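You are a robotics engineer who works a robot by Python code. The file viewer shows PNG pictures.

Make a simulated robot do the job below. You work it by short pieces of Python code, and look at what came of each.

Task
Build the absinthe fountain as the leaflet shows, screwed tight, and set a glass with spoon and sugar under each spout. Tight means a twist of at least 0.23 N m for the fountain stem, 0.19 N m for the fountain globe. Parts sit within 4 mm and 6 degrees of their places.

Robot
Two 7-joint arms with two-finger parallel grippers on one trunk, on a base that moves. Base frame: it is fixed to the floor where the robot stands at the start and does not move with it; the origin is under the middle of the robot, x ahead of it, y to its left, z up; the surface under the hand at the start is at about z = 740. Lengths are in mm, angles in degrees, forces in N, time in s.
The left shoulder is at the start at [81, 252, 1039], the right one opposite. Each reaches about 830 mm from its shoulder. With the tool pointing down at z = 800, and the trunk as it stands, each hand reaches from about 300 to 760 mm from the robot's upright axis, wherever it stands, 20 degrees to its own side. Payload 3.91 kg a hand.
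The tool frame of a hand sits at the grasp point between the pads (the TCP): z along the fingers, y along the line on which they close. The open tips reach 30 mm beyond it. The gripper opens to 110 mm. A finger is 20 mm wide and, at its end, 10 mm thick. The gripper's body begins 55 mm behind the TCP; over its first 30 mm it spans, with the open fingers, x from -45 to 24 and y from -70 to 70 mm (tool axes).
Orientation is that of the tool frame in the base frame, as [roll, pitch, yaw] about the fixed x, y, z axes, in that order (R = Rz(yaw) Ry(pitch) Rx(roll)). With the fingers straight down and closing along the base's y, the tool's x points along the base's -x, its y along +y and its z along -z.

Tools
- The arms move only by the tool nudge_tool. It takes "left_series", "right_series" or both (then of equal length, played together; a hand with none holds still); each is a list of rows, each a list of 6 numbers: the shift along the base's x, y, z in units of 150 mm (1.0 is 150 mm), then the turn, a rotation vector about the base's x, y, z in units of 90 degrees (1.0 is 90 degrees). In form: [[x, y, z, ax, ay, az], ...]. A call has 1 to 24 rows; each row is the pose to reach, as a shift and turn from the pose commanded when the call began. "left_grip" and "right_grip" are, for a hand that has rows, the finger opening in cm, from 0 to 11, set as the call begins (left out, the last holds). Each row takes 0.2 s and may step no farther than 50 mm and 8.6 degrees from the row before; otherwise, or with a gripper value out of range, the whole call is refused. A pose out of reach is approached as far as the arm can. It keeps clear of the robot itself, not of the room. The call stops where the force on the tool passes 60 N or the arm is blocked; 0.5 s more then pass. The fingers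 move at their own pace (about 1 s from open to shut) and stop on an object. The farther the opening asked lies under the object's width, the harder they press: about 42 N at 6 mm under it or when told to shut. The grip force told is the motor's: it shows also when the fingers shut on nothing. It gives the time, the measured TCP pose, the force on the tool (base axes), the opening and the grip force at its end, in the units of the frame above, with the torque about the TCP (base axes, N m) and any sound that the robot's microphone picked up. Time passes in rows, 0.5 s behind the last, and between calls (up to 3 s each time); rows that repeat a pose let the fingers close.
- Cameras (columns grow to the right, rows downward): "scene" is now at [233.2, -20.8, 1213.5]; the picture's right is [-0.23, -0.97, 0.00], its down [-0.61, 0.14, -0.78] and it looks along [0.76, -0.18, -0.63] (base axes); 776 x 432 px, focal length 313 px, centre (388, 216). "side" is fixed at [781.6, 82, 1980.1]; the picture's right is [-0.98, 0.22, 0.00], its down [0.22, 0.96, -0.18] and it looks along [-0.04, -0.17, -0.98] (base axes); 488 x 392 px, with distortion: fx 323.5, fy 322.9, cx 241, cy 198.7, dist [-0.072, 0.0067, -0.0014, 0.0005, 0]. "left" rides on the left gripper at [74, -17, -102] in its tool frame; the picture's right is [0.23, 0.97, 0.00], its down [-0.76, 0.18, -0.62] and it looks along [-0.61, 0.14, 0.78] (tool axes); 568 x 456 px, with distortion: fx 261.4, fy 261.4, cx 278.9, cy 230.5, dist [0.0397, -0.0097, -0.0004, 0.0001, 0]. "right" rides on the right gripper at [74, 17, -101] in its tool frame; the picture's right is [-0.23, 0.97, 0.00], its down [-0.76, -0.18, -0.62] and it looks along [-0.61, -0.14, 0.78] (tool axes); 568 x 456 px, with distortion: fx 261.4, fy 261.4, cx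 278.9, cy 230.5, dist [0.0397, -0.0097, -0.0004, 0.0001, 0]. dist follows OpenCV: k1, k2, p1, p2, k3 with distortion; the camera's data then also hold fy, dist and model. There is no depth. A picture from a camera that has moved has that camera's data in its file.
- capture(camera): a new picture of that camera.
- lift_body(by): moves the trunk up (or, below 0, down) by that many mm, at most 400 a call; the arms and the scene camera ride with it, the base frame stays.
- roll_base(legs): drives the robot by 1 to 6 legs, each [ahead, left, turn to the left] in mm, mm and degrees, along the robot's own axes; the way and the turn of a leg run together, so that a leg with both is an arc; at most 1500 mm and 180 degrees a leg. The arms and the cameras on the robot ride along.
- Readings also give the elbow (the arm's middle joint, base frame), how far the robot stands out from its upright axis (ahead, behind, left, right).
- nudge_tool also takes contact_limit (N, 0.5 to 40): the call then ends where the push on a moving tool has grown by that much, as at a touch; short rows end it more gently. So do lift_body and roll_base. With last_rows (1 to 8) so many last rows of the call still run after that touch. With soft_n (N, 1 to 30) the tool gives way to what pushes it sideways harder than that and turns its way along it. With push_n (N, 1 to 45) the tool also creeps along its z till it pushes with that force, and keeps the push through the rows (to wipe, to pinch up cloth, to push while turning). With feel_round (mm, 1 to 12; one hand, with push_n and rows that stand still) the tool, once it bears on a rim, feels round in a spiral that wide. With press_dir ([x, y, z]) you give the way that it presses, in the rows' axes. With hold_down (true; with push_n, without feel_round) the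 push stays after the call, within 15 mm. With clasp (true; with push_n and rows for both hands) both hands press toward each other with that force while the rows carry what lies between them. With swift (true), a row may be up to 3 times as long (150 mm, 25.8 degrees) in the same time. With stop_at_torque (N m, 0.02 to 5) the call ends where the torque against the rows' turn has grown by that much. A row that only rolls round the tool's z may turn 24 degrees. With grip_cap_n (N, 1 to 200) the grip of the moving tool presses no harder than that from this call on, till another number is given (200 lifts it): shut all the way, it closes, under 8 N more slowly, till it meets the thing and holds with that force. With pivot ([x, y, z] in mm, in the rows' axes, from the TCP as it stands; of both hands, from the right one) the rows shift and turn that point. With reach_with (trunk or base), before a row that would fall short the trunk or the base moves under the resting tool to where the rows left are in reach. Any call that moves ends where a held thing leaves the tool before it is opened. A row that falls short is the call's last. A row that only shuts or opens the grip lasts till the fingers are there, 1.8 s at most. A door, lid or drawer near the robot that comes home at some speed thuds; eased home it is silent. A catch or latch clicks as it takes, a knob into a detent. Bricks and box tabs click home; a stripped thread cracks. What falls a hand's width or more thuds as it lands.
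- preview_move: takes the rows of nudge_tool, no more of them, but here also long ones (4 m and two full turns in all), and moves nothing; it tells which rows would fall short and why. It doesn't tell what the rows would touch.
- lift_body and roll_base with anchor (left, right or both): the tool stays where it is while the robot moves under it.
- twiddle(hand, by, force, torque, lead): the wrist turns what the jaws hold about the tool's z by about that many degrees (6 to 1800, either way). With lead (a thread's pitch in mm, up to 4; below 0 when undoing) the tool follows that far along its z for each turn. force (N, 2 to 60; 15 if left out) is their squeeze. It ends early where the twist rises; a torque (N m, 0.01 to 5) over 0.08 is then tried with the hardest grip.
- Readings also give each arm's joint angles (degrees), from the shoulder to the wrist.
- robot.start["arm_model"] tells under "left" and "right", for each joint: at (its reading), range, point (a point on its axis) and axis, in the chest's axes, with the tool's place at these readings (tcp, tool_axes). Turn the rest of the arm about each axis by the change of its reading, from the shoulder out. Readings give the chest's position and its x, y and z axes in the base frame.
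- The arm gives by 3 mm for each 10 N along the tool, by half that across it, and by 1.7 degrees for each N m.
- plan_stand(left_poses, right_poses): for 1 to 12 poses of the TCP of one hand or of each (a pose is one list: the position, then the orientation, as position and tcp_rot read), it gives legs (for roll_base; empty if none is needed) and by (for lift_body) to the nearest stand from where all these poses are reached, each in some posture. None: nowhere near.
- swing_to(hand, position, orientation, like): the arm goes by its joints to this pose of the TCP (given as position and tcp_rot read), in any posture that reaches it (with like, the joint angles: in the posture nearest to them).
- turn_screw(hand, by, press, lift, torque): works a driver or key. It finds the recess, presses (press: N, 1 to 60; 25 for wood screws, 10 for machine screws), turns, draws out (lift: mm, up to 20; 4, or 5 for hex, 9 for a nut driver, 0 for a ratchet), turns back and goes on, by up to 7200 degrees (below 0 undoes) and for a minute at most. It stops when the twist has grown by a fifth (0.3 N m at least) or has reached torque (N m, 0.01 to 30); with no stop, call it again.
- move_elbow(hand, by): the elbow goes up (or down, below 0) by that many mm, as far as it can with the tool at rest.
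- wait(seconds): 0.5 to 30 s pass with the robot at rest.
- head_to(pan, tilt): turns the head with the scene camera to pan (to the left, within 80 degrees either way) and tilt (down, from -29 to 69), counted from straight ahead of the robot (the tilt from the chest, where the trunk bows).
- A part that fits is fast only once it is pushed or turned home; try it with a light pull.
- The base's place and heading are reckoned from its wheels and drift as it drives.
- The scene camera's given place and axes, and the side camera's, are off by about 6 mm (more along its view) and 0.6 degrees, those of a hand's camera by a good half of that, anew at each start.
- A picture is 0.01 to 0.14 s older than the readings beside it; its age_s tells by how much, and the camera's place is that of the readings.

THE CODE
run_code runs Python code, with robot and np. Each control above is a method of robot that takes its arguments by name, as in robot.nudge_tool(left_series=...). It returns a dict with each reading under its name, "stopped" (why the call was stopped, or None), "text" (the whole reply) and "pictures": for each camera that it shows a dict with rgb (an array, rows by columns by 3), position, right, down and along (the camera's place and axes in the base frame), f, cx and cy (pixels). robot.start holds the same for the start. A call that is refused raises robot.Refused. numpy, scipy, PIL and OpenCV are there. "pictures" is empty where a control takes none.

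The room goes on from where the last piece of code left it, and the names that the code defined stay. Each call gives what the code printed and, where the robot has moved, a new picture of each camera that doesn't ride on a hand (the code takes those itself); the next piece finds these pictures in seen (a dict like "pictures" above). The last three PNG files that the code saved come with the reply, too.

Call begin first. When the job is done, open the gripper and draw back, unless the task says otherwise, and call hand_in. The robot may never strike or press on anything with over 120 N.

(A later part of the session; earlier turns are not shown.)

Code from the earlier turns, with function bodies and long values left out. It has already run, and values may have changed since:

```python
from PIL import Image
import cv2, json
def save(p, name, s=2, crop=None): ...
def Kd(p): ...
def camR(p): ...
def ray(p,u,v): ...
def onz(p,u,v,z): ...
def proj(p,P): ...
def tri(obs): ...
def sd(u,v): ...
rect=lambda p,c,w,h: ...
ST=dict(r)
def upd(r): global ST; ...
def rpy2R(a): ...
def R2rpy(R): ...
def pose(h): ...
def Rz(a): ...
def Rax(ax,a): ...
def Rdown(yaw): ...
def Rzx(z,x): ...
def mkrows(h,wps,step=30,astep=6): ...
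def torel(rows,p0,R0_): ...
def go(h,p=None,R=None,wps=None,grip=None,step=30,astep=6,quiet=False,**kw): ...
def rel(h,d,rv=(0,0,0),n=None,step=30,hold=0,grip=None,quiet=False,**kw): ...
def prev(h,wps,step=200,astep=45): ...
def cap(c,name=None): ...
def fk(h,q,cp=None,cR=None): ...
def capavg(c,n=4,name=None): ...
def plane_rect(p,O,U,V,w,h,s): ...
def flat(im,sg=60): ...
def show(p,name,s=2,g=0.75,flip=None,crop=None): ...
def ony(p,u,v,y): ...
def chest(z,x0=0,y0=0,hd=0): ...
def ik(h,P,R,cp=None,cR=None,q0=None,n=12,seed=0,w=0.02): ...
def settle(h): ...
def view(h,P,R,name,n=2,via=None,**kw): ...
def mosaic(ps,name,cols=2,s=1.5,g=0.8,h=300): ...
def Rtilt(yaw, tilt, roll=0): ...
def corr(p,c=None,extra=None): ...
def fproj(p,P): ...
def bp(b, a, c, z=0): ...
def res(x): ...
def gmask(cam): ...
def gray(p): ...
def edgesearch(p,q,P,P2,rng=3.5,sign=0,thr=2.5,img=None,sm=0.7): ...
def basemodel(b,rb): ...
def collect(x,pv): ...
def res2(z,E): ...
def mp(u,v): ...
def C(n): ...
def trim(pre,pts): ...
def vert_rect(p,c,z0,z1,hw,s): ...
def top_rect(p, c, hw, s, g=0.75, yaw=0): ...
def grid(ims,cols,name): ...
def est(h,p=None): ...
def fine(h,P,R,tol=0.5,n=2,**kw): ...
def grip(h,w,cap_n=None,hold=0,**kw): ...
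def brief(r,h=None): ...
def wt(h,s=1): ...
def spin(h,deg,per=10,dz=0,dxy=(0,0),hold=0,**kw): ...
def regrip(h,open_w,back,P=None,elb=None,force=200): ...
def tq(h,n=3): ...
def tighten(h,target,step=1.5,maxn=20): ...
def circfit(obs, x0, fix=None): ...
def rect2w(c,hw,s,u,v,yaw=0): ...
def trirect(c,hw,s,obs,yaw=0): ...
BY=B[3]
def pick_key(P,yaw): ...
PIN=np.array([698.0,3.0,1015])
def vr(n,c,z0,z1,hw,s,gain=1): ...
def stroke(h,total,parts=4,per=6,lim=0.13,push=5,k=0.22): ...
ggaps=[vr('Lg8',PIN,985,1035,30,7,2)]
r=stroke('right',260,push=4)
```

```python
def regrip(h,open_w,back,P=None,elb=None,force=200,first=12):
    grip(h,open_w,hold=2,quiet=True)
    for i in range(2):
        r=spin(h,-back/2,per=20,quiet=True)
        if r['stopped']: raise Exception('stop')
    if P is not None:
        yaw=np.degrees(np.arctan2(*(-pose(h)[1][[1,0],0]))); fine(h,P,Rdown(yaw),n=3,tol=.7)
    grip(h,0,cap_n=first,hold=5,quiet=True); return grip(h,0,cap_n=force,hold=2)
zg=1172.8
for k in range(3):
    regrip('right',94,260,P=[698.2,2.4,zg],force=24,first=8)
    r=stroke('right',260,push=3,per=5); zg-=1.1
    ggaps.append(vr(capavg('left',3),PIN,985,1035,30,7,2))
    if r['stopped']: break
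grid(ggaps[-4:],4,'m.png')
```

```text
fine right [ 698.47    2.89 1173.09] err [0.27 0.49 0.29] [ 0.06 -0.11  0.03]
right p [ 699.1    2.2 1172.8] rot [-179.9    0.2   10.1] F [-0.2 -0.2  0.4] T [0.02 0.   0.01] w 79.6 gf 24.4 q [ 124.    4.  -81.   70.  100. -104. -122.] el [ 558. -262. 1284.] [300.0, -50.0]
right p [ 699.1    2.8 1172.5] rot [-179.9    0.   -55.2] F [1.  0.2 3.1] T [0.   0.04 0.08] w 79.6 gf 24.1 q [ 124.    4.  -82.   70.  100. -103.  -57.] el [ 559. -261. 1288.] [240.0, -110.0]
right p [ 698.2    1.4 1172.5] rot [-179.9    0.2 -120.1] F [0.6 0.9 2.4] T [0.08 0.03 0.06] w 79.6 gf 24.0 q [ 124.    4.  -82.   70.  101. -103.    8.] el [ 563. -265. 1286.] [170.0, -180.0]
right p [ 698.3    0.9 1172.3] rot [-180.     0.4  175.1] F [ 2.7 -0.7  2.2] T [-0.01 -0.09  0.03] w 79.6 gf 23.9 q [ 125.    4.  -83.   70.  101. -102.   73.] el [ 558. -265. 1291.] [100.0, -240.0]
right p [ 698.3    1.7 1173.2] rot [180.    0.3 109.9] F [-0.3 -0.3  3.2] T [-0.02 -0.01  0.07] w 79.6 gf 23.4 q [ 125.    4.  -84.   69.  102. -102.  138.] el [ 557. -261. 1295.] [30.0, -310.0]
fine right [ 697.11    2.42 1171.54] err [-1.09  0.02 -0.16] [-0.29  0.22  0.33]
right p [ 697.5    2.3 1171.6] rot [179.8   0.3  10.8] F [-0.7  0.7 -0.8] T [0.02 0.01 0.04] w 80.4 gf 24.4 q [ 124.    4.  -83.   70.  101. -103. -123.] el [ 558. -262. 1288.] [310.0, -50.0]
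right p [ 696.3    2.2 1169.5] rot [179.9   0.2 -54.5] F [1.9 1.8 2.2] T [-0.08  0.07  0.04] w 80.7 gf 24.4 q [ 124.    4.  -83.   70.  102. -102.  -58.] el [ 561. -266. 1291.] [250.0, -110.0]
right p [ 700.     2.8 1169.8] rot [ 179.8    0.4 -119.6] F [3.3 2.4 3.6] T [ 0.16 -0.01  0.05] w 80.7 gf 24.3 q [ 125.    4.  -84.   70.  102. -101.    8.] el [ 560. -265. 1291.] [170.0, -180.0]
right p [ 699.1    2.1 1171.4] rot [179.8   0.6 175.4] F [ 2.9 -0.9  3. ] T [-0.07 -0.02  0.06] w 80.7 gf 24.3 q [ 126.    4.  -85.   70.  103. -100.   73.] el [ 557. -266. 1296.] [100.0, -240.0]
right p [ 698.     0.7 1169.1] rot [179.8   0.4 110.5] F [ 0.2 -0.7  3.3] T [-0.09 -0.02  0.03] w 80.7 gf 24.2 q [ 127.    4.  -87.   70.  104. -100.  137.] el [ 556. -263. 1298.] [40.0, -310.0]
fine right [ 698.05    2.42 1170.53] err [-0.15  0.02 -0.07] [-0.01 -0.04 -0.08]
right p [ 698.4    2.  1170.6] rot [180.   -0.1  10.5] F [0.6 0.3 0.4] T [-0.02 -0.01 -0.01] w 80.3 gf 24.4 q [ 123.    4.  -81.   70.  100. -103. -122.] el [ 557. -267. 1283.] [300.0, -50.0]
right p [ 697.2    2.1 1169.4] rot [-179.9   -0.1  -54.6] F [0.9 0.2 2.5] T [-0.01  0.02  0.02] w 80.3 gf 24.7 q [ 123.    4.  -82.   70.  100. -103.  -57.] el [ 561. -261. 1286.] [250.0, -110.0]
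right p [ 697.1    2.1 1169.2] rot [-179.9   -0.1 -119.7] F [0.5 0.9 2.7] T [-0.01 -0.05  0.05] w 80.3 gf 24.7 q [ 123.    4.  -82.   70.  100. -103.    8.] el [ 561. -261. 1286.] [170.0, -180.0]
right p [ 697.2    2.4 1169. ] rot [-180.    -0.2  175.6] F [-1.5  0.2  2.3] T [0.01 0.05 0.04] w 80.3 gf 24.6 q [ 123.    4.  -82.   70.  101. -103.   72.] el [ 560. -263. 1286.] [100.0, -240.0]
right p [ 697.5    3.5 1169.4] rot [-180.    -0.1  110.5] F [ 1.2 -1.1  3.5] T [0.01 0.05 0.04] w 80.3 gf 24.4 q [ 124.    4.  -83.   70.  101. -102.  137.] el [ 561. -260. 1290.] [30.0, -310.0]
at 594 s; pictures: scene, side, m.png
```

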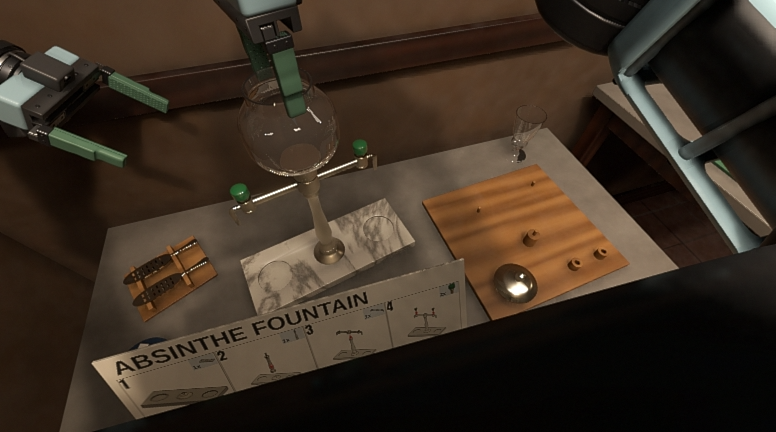

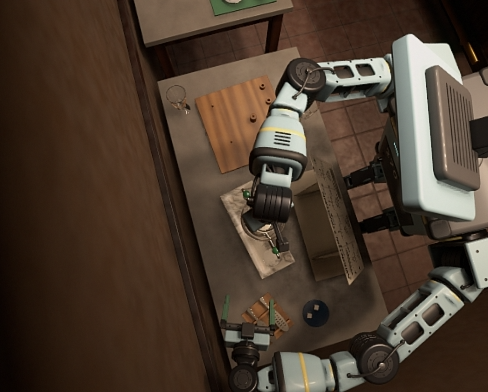

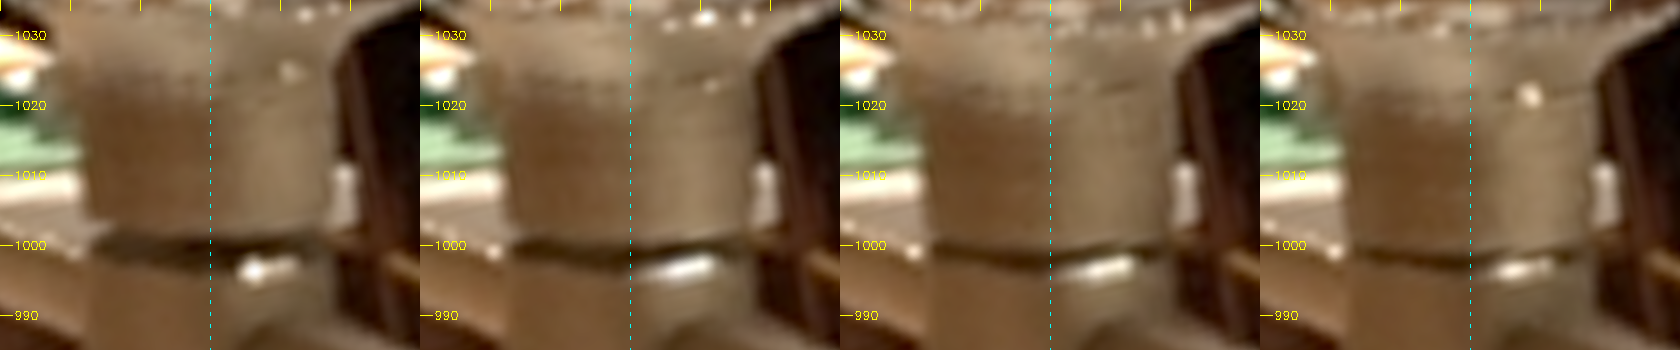

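```python
def bpt(a,c,z): return np.array([698.0,2.8,0])+Rz(BY)@np.array([c,a,z])
Rgd=Rtilt(BY-90,70)
W=[([720,260,1060],Rtilt(-90,62)),(bpt(190,0,1021),Rgd)]
prev('left',W+[(bpt(112,0,993),Rgd)],step=60,astep=20)
go('left',wps=W,grip=50,step=20,astep=5)
a=view('left',bpt(160,0,1010),Rgd,'Lh0'); show(a,'l.png',2,.6)
```

```text
every row is in reach
left p [ 651.1  187.9 1021.7] rot [-179.7   70.2  104.4] F [ 0.  -0.4  0.1] T [0.05 0.   0.01] w 50.3 gf 0.1 q [ 85.  71. -82. 112. 148. -35. -80.] el [ 366.  538. 1150.] [100.0, -260.0]
left p [ 659.1  159.  1008.5] rot [179.4  69.8 103.5] F [0.1 0.6 0.3] T [-0.02  0.01  0.03] w 50.3 gf 0.0 q [ 88.  67. -86. 112. 146. -30. -78.] el [ 387.  526. 1141.] [110.0, -260.0]
at 597 s; pictures: scene, side, l.png
```

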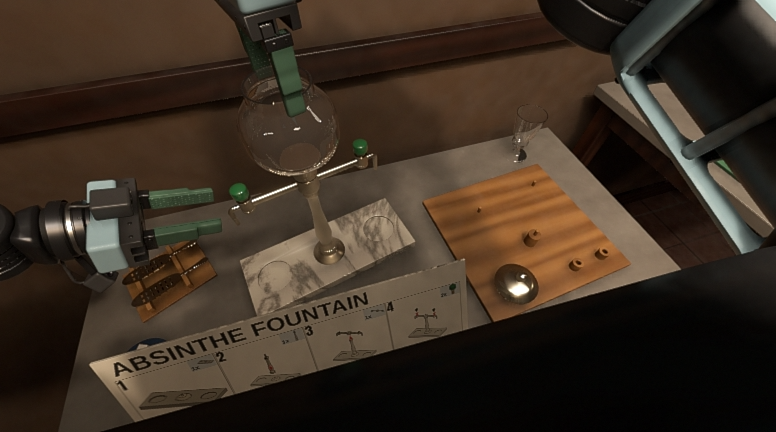

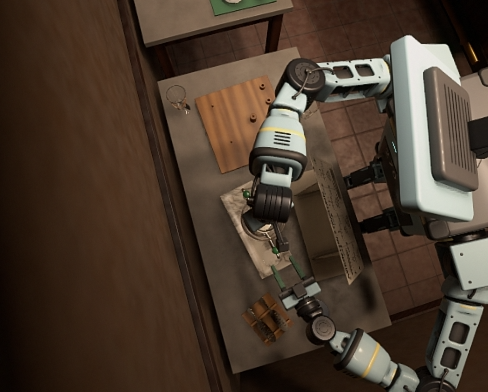

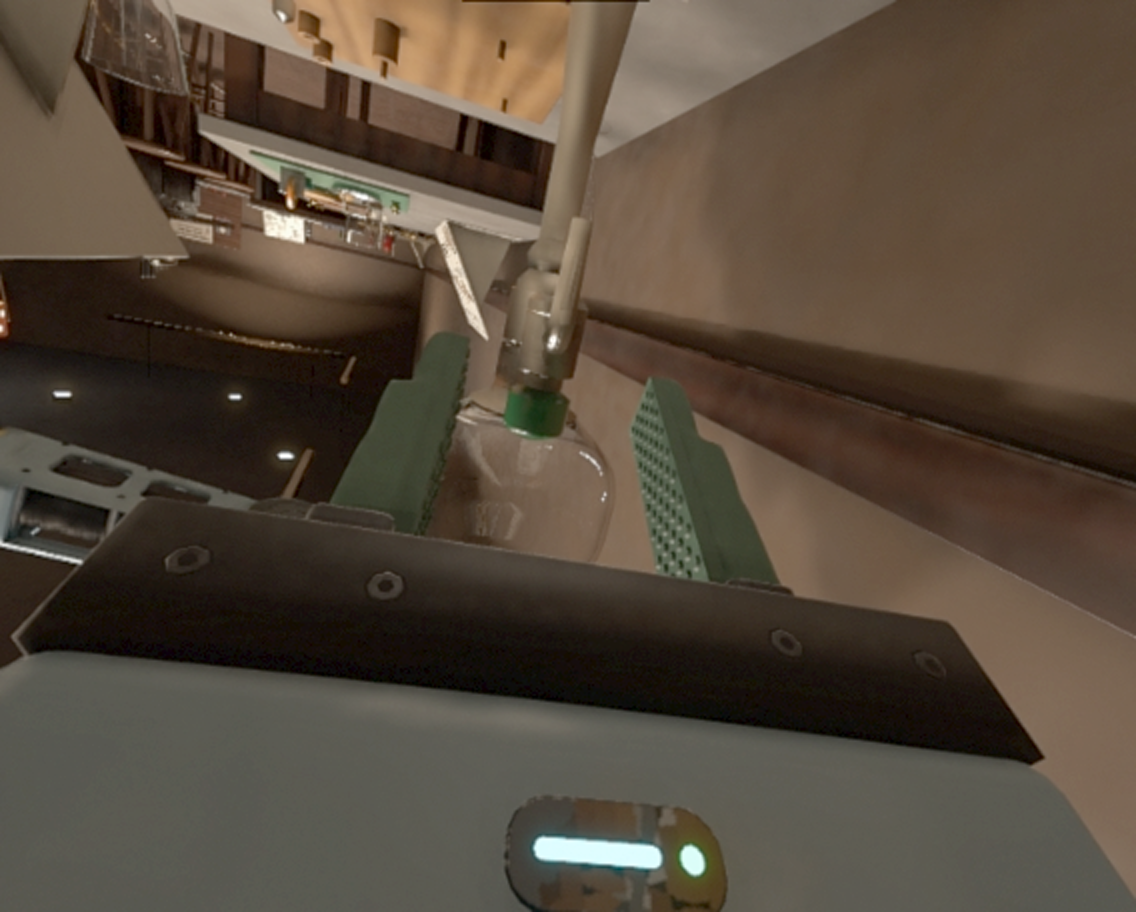

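```python
r=go('left',bpt(112,-.8,993),Rgd,step=5,contact_limit=3); assert not r['stopped']
fine('left',bpt(112,-.8,993),Rgd,n=3)
a=capavg('left',2,'Lh1')
grid([vr('Lh0',bpt(94.5,0,0),930,1035,30,7,1.5),vr('Lh0',bpt(0,0,0),930,1035,30,7,1.5),vr('Lh1',bpt(94.5,0,0),930,1035,30,7,1.5)],3,'m.png')
```

```text
left p [669.7 110.6 993.6] rot [-179.8   70.2  104.3] F [-0.5  0.1  0.5] T [-0.01  0.01  0.  ] w 50.3 gf 0.1 q [ 88.  59. -88. 110. 141. -24. -74.] el [ 421.  503. 1128.] [120.0, -260.0]
fine left [670.32 111.3  993.46] err [0.28 0.05 0.46] [ 0.23 -0.11 -0.15]
at 602 s; pictures: scene, side, m.png
```

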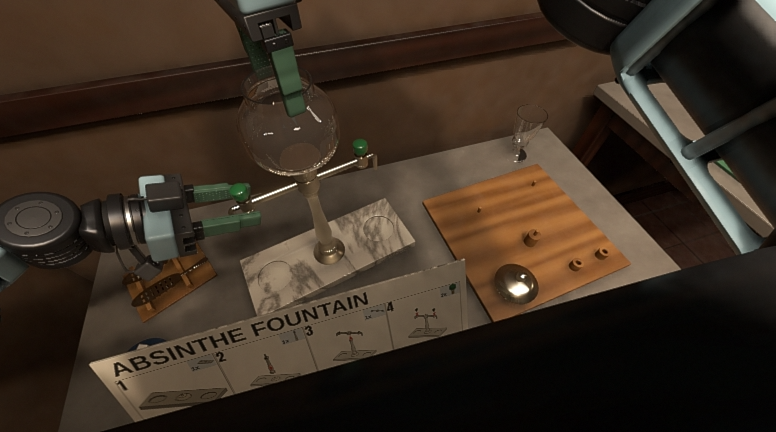

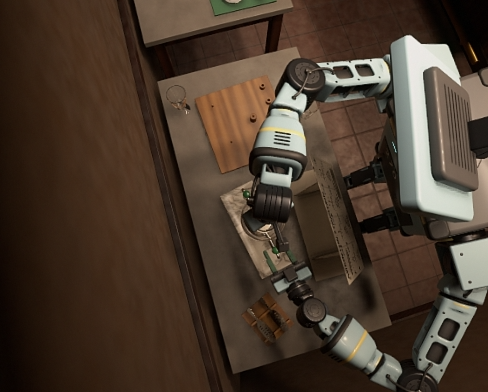

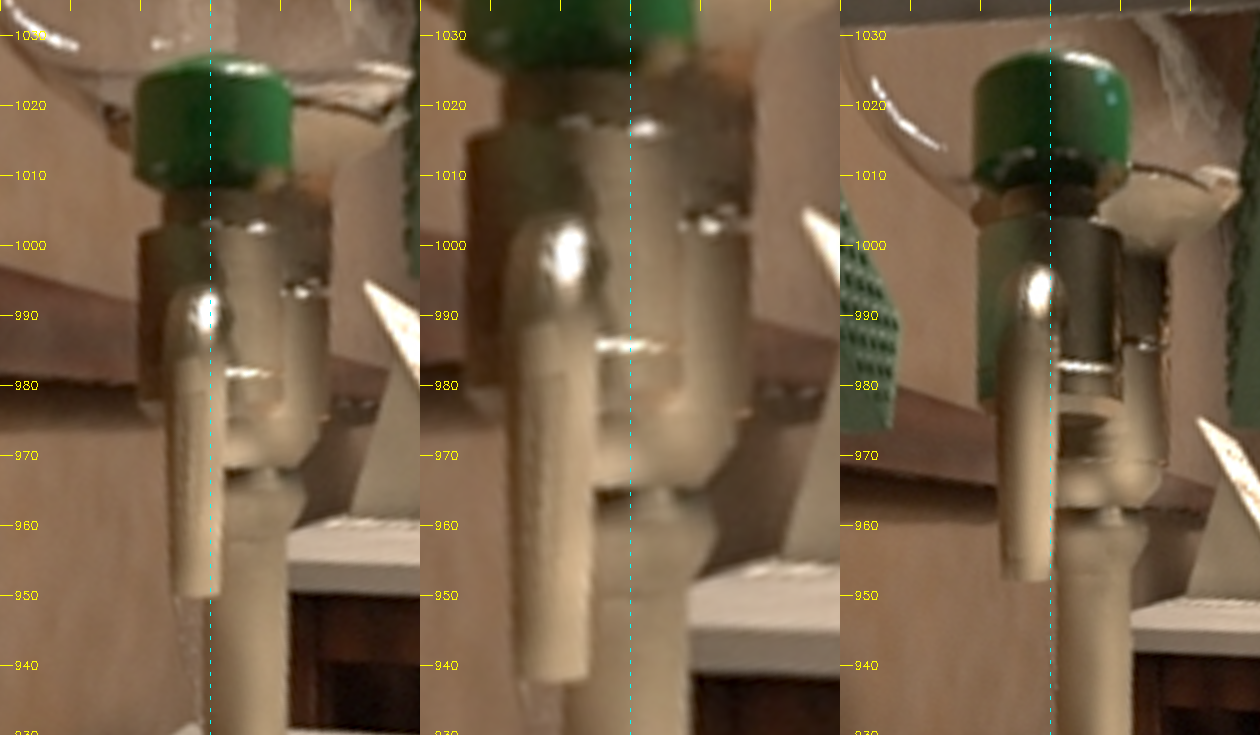

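```python
grip('left',30,cap_n=8,hold=2,quiet=True); grip('left',23,hold=3)
for k in range(2):
    regrip('right',94,260,P=[698.2,2.4,zg],force=24,first=8)
    r=stroke('right',260,push=3,per=3,lim=0.11); zg-=.9
    brief(r,'left')
    if r['stopped']: break
print(tq('right',2))
c=capavg('scene',3,'Sg9'); a=capavg('left',2,'Lh2')
grid([vr('Sg9',PIN,930,1035,30,7,2),vr('Lh2',bpt(94.5,0,0),930,1035,30,7,1.5)],2,'m.png')
```

```text
left p [669.8 111.  992.4] rot [179.3  69.9 103.3] F [-1.2  0.  -0.4] T [ 0.03 -0.01  0.01] w 23.0 gf 0.1 q [ 88.  59. -88. 110. 140. -24. -73.] el [ 422.  507. 1129.] [120.0, -260.0]
fine right [ 698.43    1.89 1169.45] err [ 0.23 -0.51 -0.05] [ 0.01 -0.08  0.02]
right p [ 696.9    2.8 1168.7] rot [-179.9   -0.1   10.6] F [ 0.4 -0.1  0.1] T [-0.01  0.    0.  ] w 80.7 gf 24.3 q [ 123.    4.  -82.   70.  100. -103. -122.] el [ 561. -267. 1281.] [310.0, -50.0]
right p [ 697.3    3.  1168.4] rot [179.9   0.  -54.4] F [-1.3 -0.3  2.1] T [-0.03  0.02  0.06] w 80.7 gf 24.4 q [ 123.    4.  -82.   70.  100. -103.  -58.] el [ 560. -264. 1286.] [250.0, -110.0]
right p [ 697.1    2.7 1168.2] rot [-180.     0.2 -119.6] F [0.9 1.9 2. ] T [0.01 0.   0.02] w 80.7 gf 24.3 q [ 124.    4.  -82.   70.  100. -103.    8.] el [ 561. -265. 1287.] [170.0, -180.0]
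right p [ 698.9    2.2 1167.7] rot [-180.     0.   175.6] F [-0.1 -0.5  2.8] T [0.01 0.02 0.07] w 80.7 gf 24.2 q [ 124.    4.  -83.   70.  101. -102.   72.] el [ 560. -263. 1287.] [100.0, -240.0]
right p [ 698.7    2.  1167.5] rot [-180.     0.1  110.6] F [ 0.2 -0.2  3. ] T [0.01 0.   0.01] w 80.7 gf 23.7 q [ 125.    4.  -84.   70.  102. -102.  137.] el [ 562. -263. 1292.] [30.0, -310.0]
left p [669.3 110.4 992.8] rot [179.3  69.8 103.2] F [ 0.2 -0.3 -0.1] T [0.03 0.02 0.02] w 23.0 gf 0.0 q [ 88.  59. -88. 110. 140. -24. -73.] el [ 420.  504. 1128.]
fine right [ 697.96    2.92 1168.32] err [-0.24  0.52 -0.28] [ 0.02 -0.13  0.01]
right p [ 697.9    2.5 1169.1] rot [179.9   0.2  11. ] F [ 0.8 -0.2 -0.5] T [-0.02 -0.02  0.01] w 80.6 gf 24.4 q [ 122.    4.  -81.   70.   99. -104. -123.] el [ 562. -264. 1281.] [300.0, -50.0]
right p [ 697.7    2.6 1168.9] rot [-179.9    0.2  -53.9] F [1.3 2.2 2.5] T [0.01 0.   0.02] w 80.6 gf 24.6 q [ 122.    4.  -81.   70.   99. -103.  -58.] el [ 560. -266. 1280.] [230.0, -110.0]
right p [ 698.2    2.8 1168.7] rot [ 180.     0.3 -109.9] F [ 0.3 -0.3  0.5] T [ 0.02  0.04 -0.09] w 80.6 gf 24.6 q [ 122.    4.  -81.   70.   99. -103.   -2.] el [ 561. -264. 1285.] [190.0, -170.0]
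STOPPED stopped in row 20 (right hand): the torque grew by the amount asked; the commanded pose is now the measured one
  >> ['stopped in row 20 (right hand): the torque grew by the amount asked; the commanded pose is now the measured one']
left p [669.3 110.4 992.8] rot [179.3  69.9 103.2] F [0.2 0.  1. ] T [0.02 0.03 0.02] w 23.0 gf 0.0 q [ 88.  59. -88. 110. 140. -24. -74.] el [ 423.  504. 1128.]
STOPPED stopped in row 20 (right hand): the torque grew by the amount asked; the commanded pose is now the measured one
  >> ['stopped in row 20 (right hand): the torque grew by the amount asked; the commanded pose is now the measured one']
(array([ 0.01,  0.04, -0.1 ]), array([ 0.1 ,  0.1 , -0.05]))
at 655 s; pictures: scene, side, m.png
```

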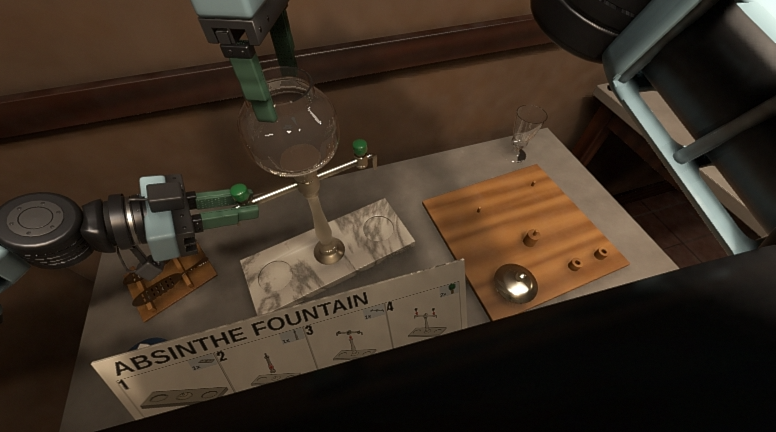

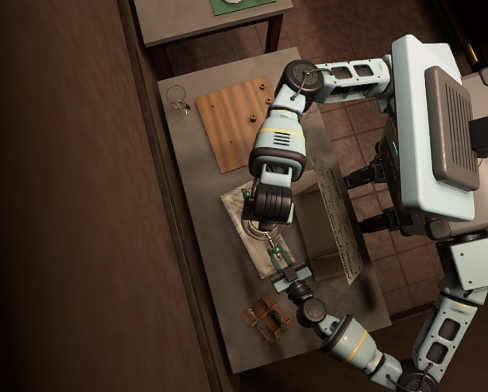

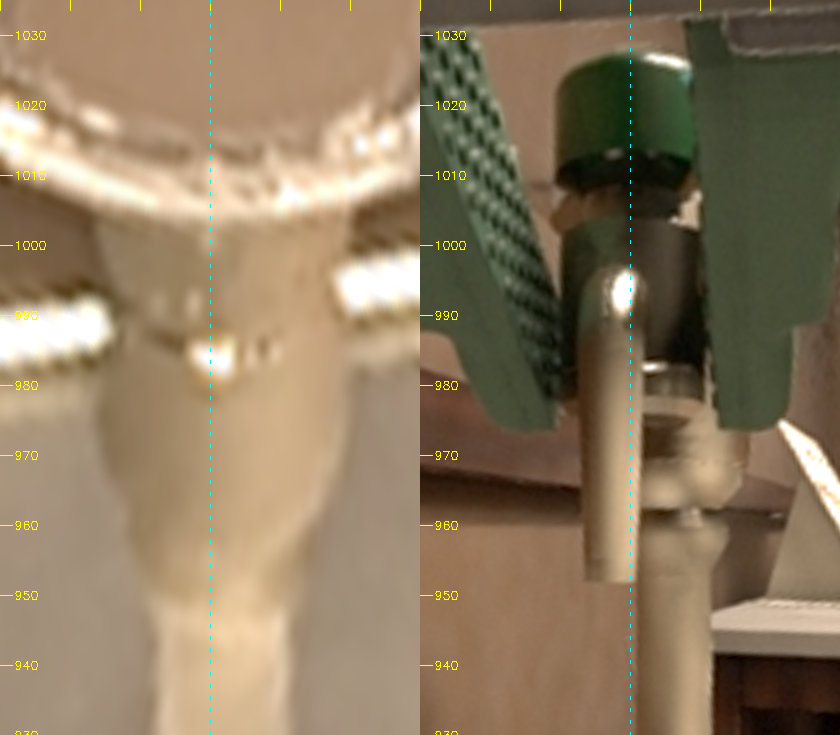

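```python
for i in range(14):
    r=spin('right',1.5,per=.75,hold=1,quiet=True); T,F=tq('right',3)
    print(i,'yaw',ST['right_tcp_rot'][2],'T',T,'F',F,'Fl',ST['left_wrist_force'],[l for l in r['text'].split('\n') if 'heard' in l])
    if T[2]>=0.285 or r['stopped']: break
print(tq('right',6))
```

```text
0 yaw -110.8 T [0.01 0.01 0.18] F [-0.27  0.1  -0.3 ] Fl [-0.5, 1.3, 0.3] []
1 yaw -112.3 T [-0.01 -0.02  0.19] F [ 0.57 -0.13  0.27] Fl [0.7, -0.3, -0.6] []
2 yaw -113.7 T [-0.01 -0.02  0.23] F [ 0.23  0.13 -0.07] Fl [-0.1, 1.3, 0.4] []
3 yaw -115.3 T [ 0.   -0.    0.25] F [-0.07  0.03  0.07] Fl [0.3, 0.5, -0.5] []
4 yaw -116.7 T [-0.02  0.01  0.27] F [ 0.2   0.33 -0.3 ] Fl [0.0, 0.0, 0.3] []
5 yaw -118.3 T [-0.01 -0.01  0.3 ] F [0.07 0.1  0.17] Fl [-0.1, -0.2, 0.3] []
(array([ 0.  , -0.01,  0.28]), array([-0.13, -0.35, -0.18]))
at 671 s; pictures: scene, side
```

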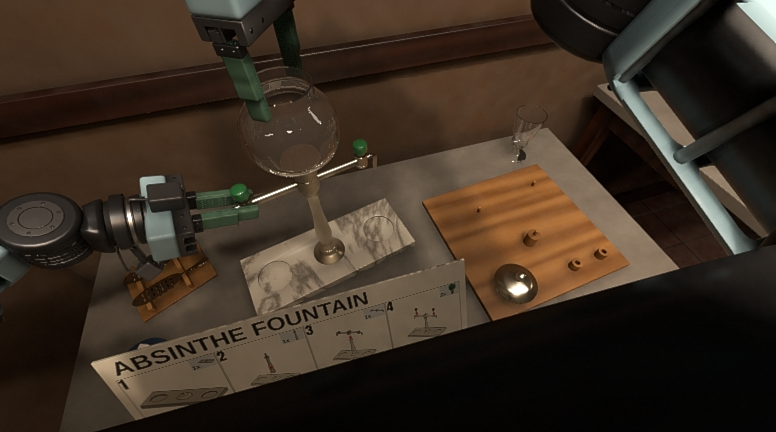

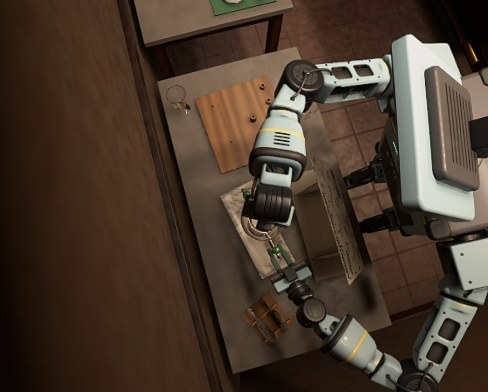

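```python
grip('right',100,hold=3); rel('right',[0,0,45],step=10)
a=view('right',[698,2.5,1215],Rdown(70),'Rg8')
grip('left',50,hold=2,quiet=True)
go('left',wps=[(bpt(190,0,1021),Rgd)],step=15)
d=view('left',[770,230,1180],Rtilt(-105,55),'Lg9',grip=110)
go('right',wps=[([660,-200,1215],Rdown(70)),([560,-355,1150],Rdown(40))],step=35,astep=7)
b=view('right',[550,-355,960],Rdown(0),'Rl0')
c=view('right',[535,-365,930],Rdown(97),'Rl1')
LID=np.array([528,-352,790])
grid([top_rect(C('Rg8'),[698,2.8,1152],55,5),vr('Lg9',PIN,1080,1190,55,5)]+[top_rect(C(n),LID,55,5) for n in ['Rl0','Rl1','Rg4','Ra1']],3,'m.png')
```

```text
right p [ 698.3    2.8 1168.7] rot [ 179.9    0.2 -118.8] F [0.3 0.1 1.1] T [-0.03  0.02 -0.02] w 99.5 gf 0.1 q [ 122.    4.  -81.   70.   99. -103.    7.] el [ 561. -264. 1285.] [170.0, -180.0]
right p [ 696.7    2.2 1212.3] rot [ 179.9    0.2 -118.8] F [0.7 0.2 0.2] T [ 0.    0.   -0.01] w 99.5 gf 0.1 q [ 129.    2.  -82.   65.  105. -105.    5.] el [ 554. -255. 1314.] [170.0, -170.0]
right p [ 701.3    3.1 1214.6] rot [ 179.9   -0.2 -110.1] F [-1.   0.3 -0.8] T [-0.01  0.    0.01] w 99.5 gf 0.0 q [ 126.    2.  -82.   64.  103. -106.   -5.] el [ 549. -251. 1315.] [180.0, -160.0]
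left p [ 652.7  187.  1023.2] rot [179.3  69.8 103.4] F [ 0.1 -0.2 -0.1] T [-0.01  0.01  0.  ] w 49.7 gf 0.2 q [ 82.  70. -80. 110. 146. -35. -79.] el [ 361.  534. 1146.] [110.0, -260.0]
left p [ 770.4  230.2 1178.6] rot [-179.1   55.    75.6] F [ 0.4 -0.6  0.3] T [0.   0.02 0.02] w 110.0 gf 0.2 q [111.  38. -79.  51. 140. -99. -82.] el [ 510.  417. 1229.] [90.0, -260.0]
right p [ 562.3 -355.4 1148.5] rot [-179.9    0.1 -139.8] F [ 0.1 -0.4  0.2] T [ 0.01  0.01 -0.03] w 99.5 gf 0.1 q [ 129.   71.  -89.  122.  107. -103.   13.] el [ 358. -578. 1259.] [160.0, -180.0]
right p [ 548.3 -354.   962.2] rot [ 180.    -0.1 -180. ] F [ 0.6 -0.6  0.3] T [-0.02  0.01  0.  ] w 99.5 gf 0.0 q [ 114.   75. -107.  129.   84.  -80.   55.] el [ 348. -585. 1208.] [110.0, -220.0]
right p [ 535.8 -365.5  927.3] rot [179.9  -0.1 -83.1] F [ 0.7  0.7 -0.4] T [ 0.01 -0.01  0.03] w 99.5 gf 0.1 q [ 107.   77. -108.  129.   78.  -76.  -43.] el [ 338. -587. 1201.] [210.0, -130.0]
at 688 s; pictures: scene, side, m.png
```

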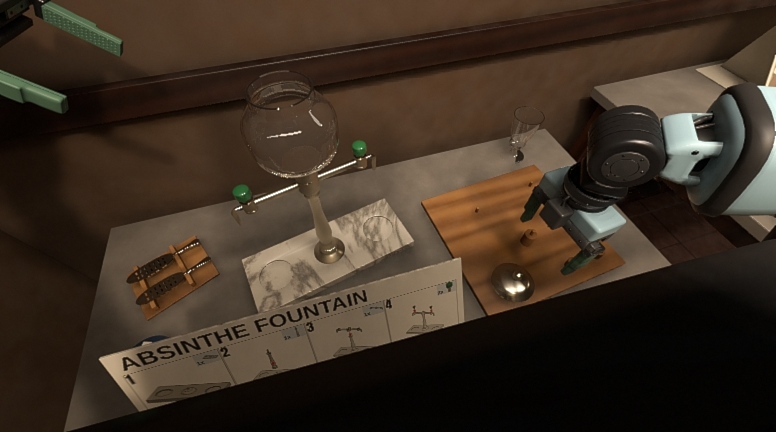

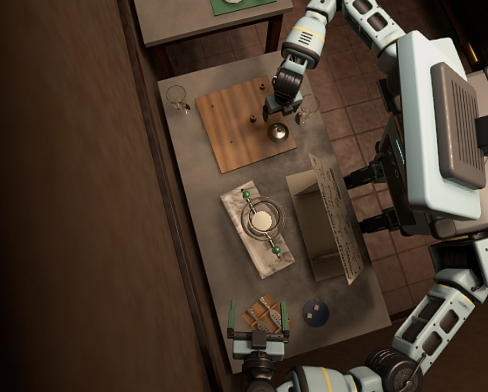

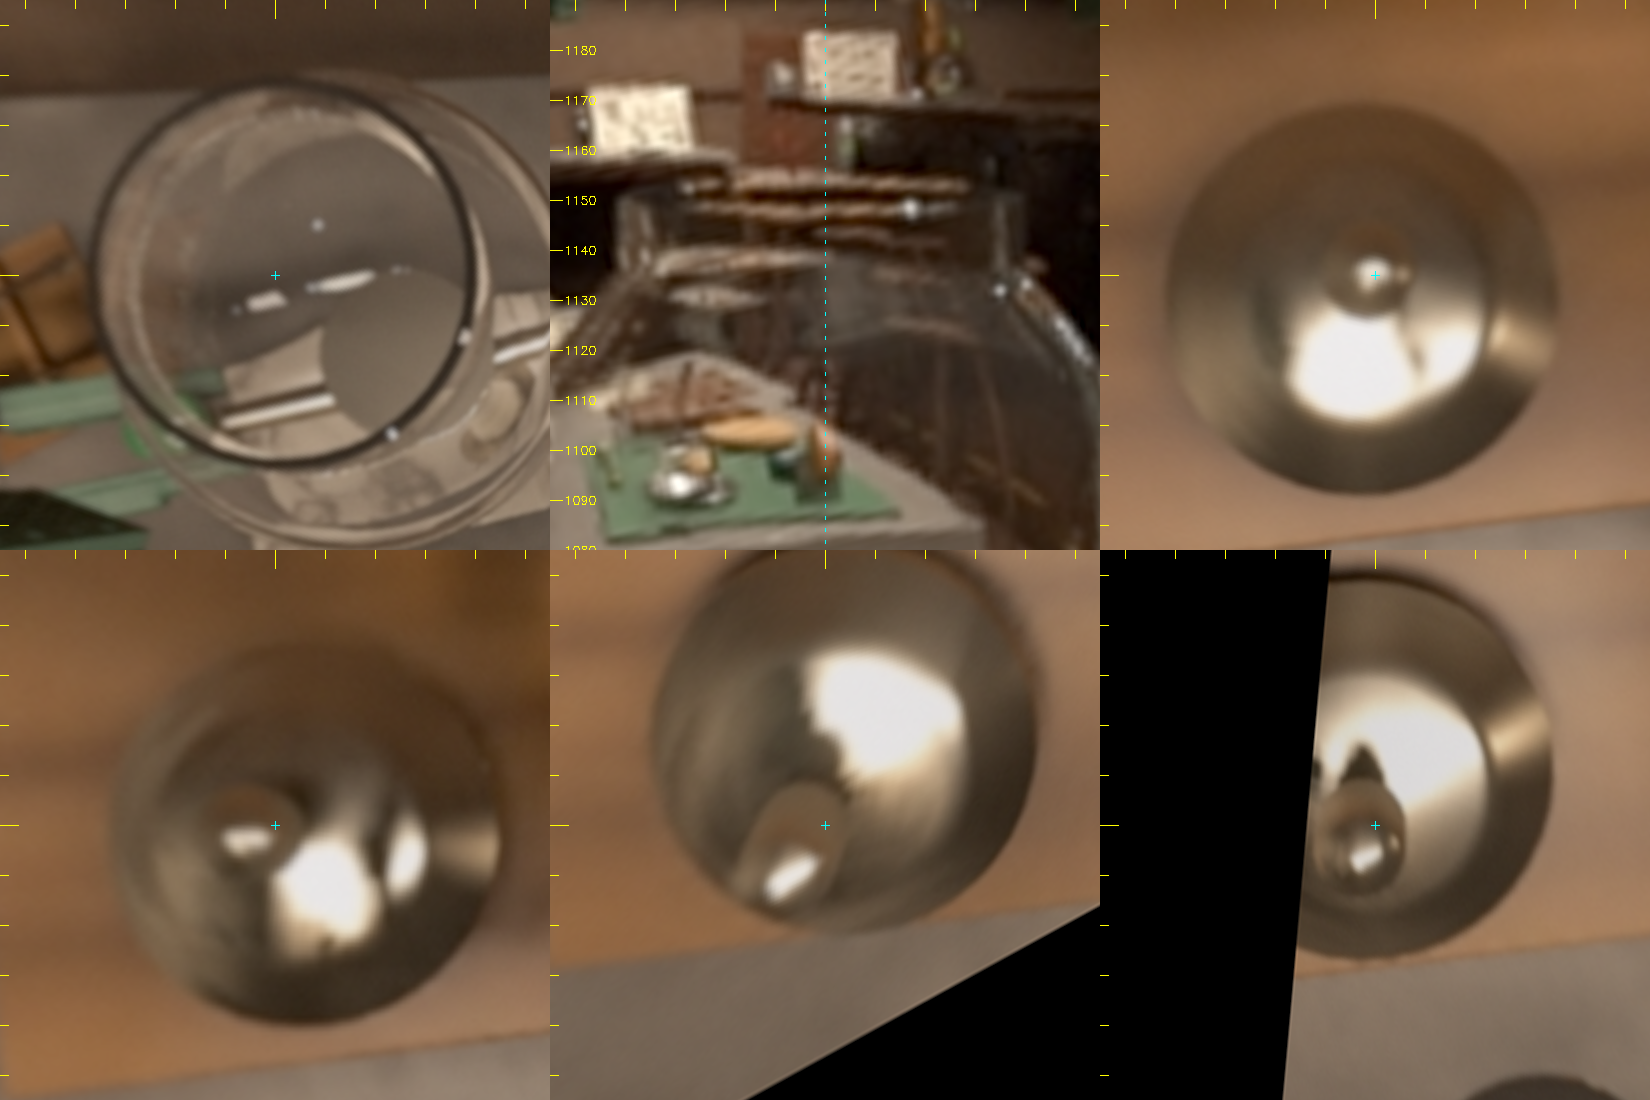

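```python
L_,e=trirect(LID,55,5,[('Rl0',261,298),('Rl1',305,283),('Rg4',296,190)]); print(L_,e)
grid([vr(n,L_,735,825,50,5,1.2) for n in ['Rk1','Lb6','Ls0','Rbody','Rp5','Sleaf1']],3,'m.png')
```

```text
[ 527.41 -349.48  765.24] [0.9, 0.9, 1.1]
at 688 s; pictures: m.png
```

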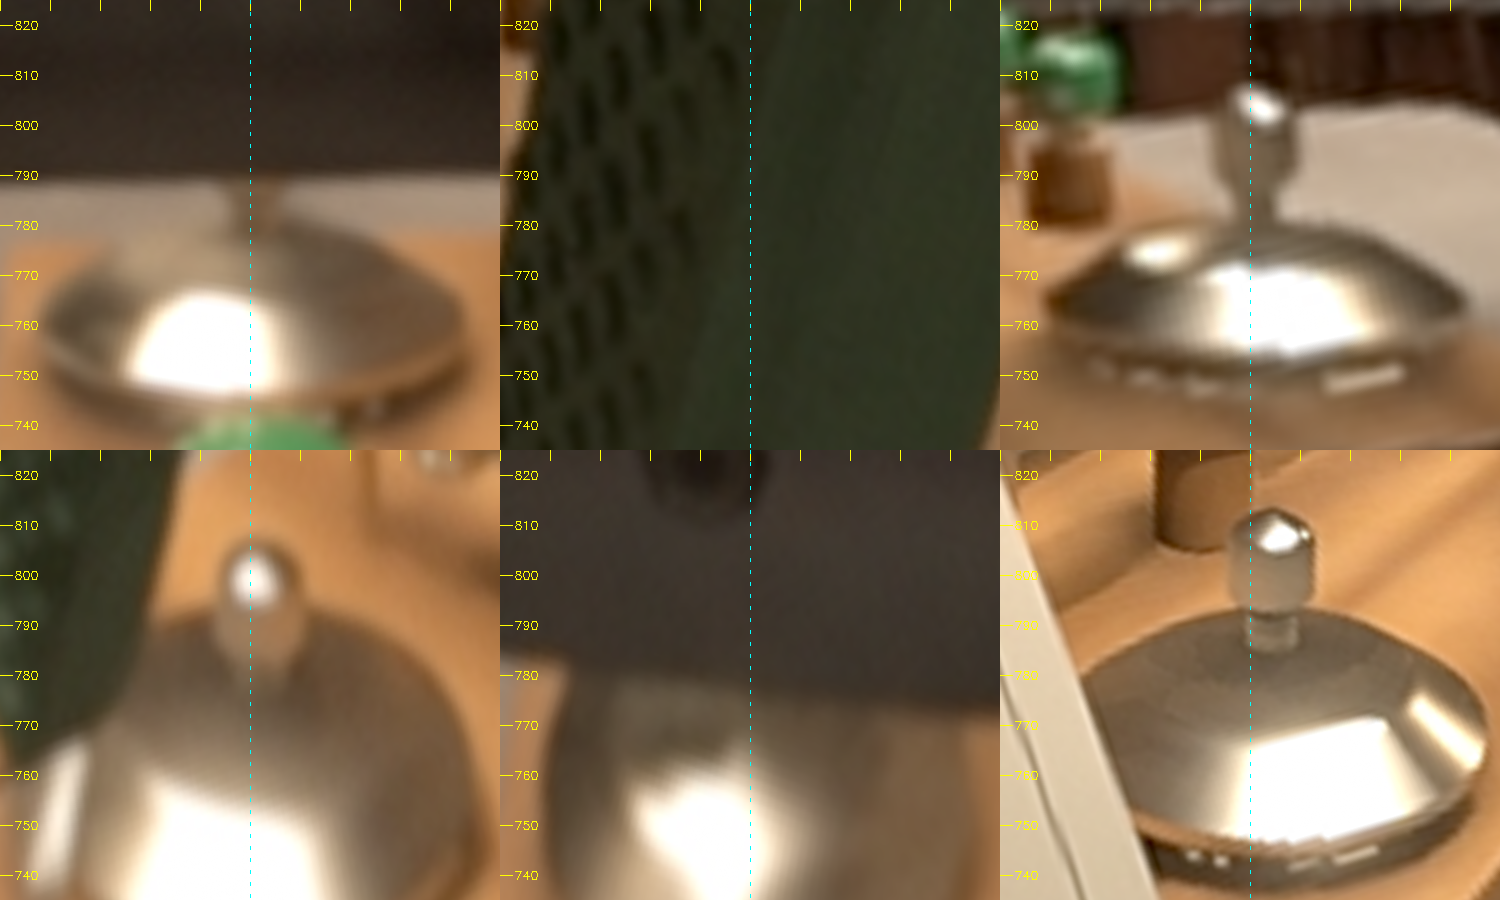

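```python
LID=np.array([526.7,-349.6,762]); Rl=Rdown(180)
a=view('right',[LID[0],LID[1],900],Rl,'Rl2',via=[([540,-355,960],Rdown(97)),([540,-355,960],Rl)],grip=45)
grid([top_rect(C(n),LID,55,6) for n in ['Rl0','Rl1','Rl2']],3,'m.png'); show(a,'r.png')
```

```text
right p [ 524.4 -351.2  901.2] rot [-179.9    0.     0.1] F [-1.3 -0.5 -0.2] T [0.03 0.   0.03] w 44.7 gf 0.0 q [ 111.   74. -116.  131.   74.  -72. -121.] el [ 353. -584. 1195.] [290.0, -50.0]
at 692 s; pictures: scene, side, m.png, r.png
```

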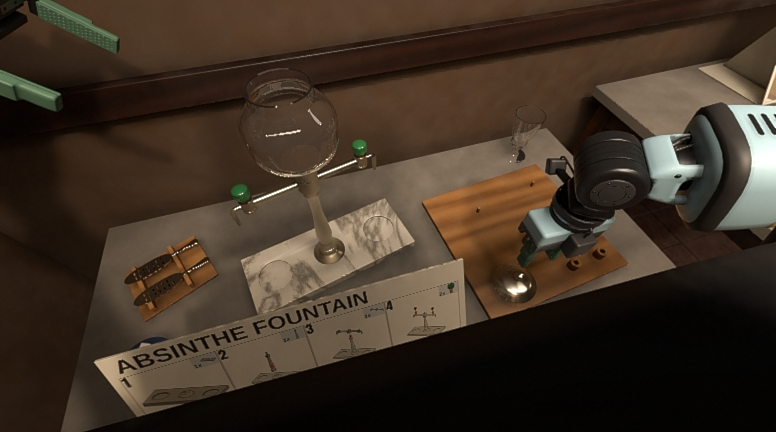

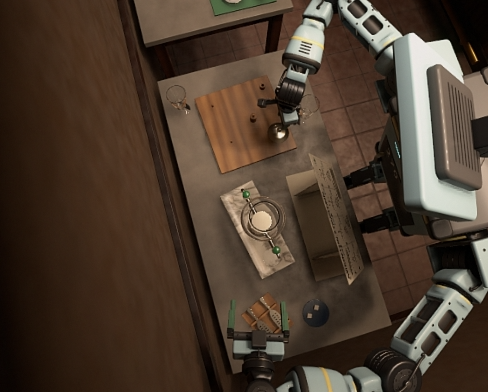

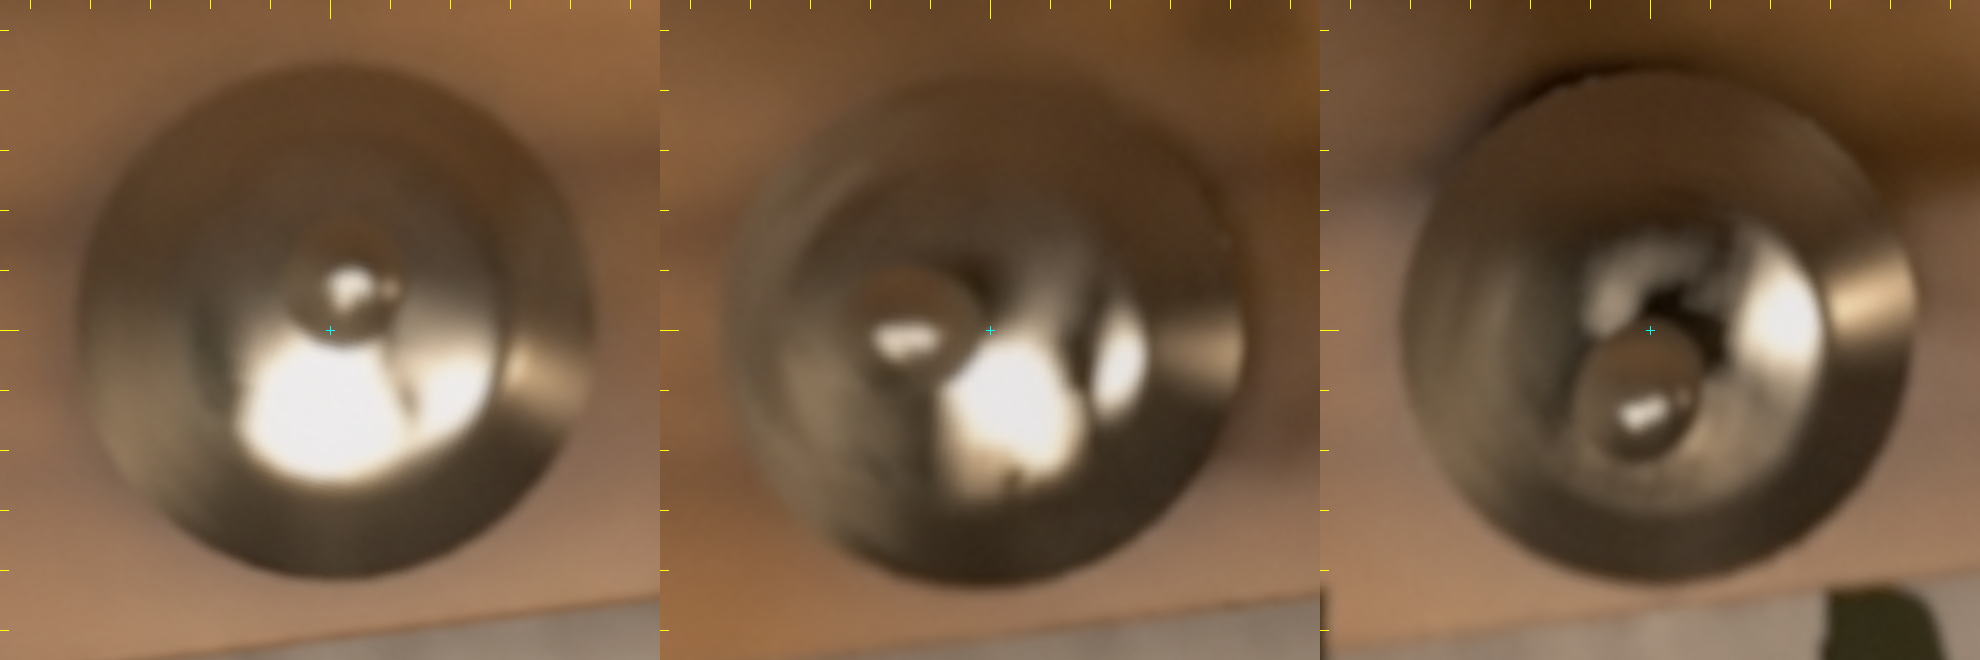

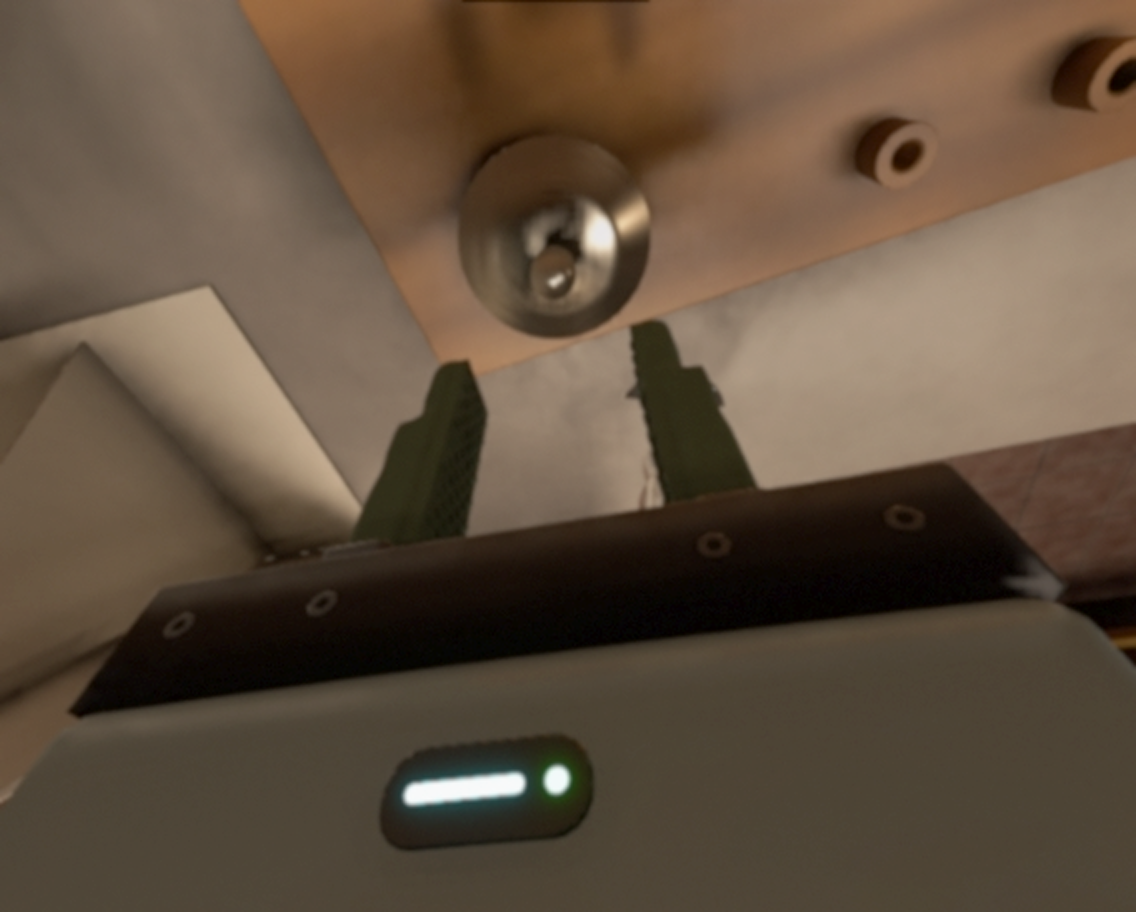

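```python
LID=np.array([527.4,-350.1,762]); Pg=[LID[0],LID[1],813]
go('right',[LID[0],LID[1],850],Rl,step=15,quiet=True)
r=go('right',Pg,Rl,step=4,contact_limit=3); assert not r['stopped']
fine('right',Pg,Rl,n=3)
grip('right',0,cap_n=10,hold=5,quiet=True); grip('right',0,cap_n=30,hold=2)
Pq,Rq=est('right'); loff=Rq.T@(LID-Pq); print(loff)
a=capavg('right',2,'Rl3')
rel('right',[0,0,20],step=4); wt('right',1); b=capavg('right',2,'Rl4')
Image.fromarray(np.hstack([cv2.resize(q,None,fx=3,fy=3,interpolation=cv2.INTER_CUBIC) for q in (a['rgb'][60:270,170:390],b['rgb'][60:270,170:390])])).save('m.png')
RIM=np.array([698.2,2.2,1151])
W=[([560,-350,1000],None),([620,-300,1200],None),([680,-150,1235],None),([RIM[0],RIM[1],1232],None)]
prev('right',W+[([RIM[0],RIM[1],1200],None)],step=100)
```

```text
right p [ 527.6 -350.2  813.5] rot [-179.9    0.     0.1] F [-0.9  0.3  0.1] T [-0.01  0.    0.01] w 44.7 gf 0.1 q [  99.   68. -119.  122.   64.  -61. -118.] el [ 377. -569. 1165.] [290.0, -60.0]
fine right [ 527.23 -349.    812.48] err [-0.17  1.1  -0.52] [0.11 0.02 0.04]
right p [ 526.6 -349.2  813. ] rot [-179.8    0.1    0.1] F [ 0.5 -0.5  0.2] T [ 0.   -0.03 -0.01] w 0.0 gf 0.1 q [  99.   68. -119.  122.   64.  -60. -118.] el [ 383. -569. 1163.] [290.0, -60.0]
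[ 0.23  1.4  50.59]
right p [ 526.2 -350.2  832.6] rot [-179.9    0.     0.1] F [-0.6 -0.4  0.6] T [-0.03  0.03  0.  ] w 0.0 gf 0.1 q [ 101.   70. -118.  124.   66.  -63. -119.] el [ 373. -571. 1172.] [290.0, -50.0]
right p [ 526.  -350.   832.2] rot [-179.8    0.1    0.1] F [ 0.   0.8 -0.6] T [ 0.02 -0.01  0.02] w 0.0 gf 0.1 q [ 101.   70. -118.  124.   66.  -63. -119.] el [ 373. -573. 1173.]
every row is in reach
at 704 s; pictures: scene, side, m.png
```

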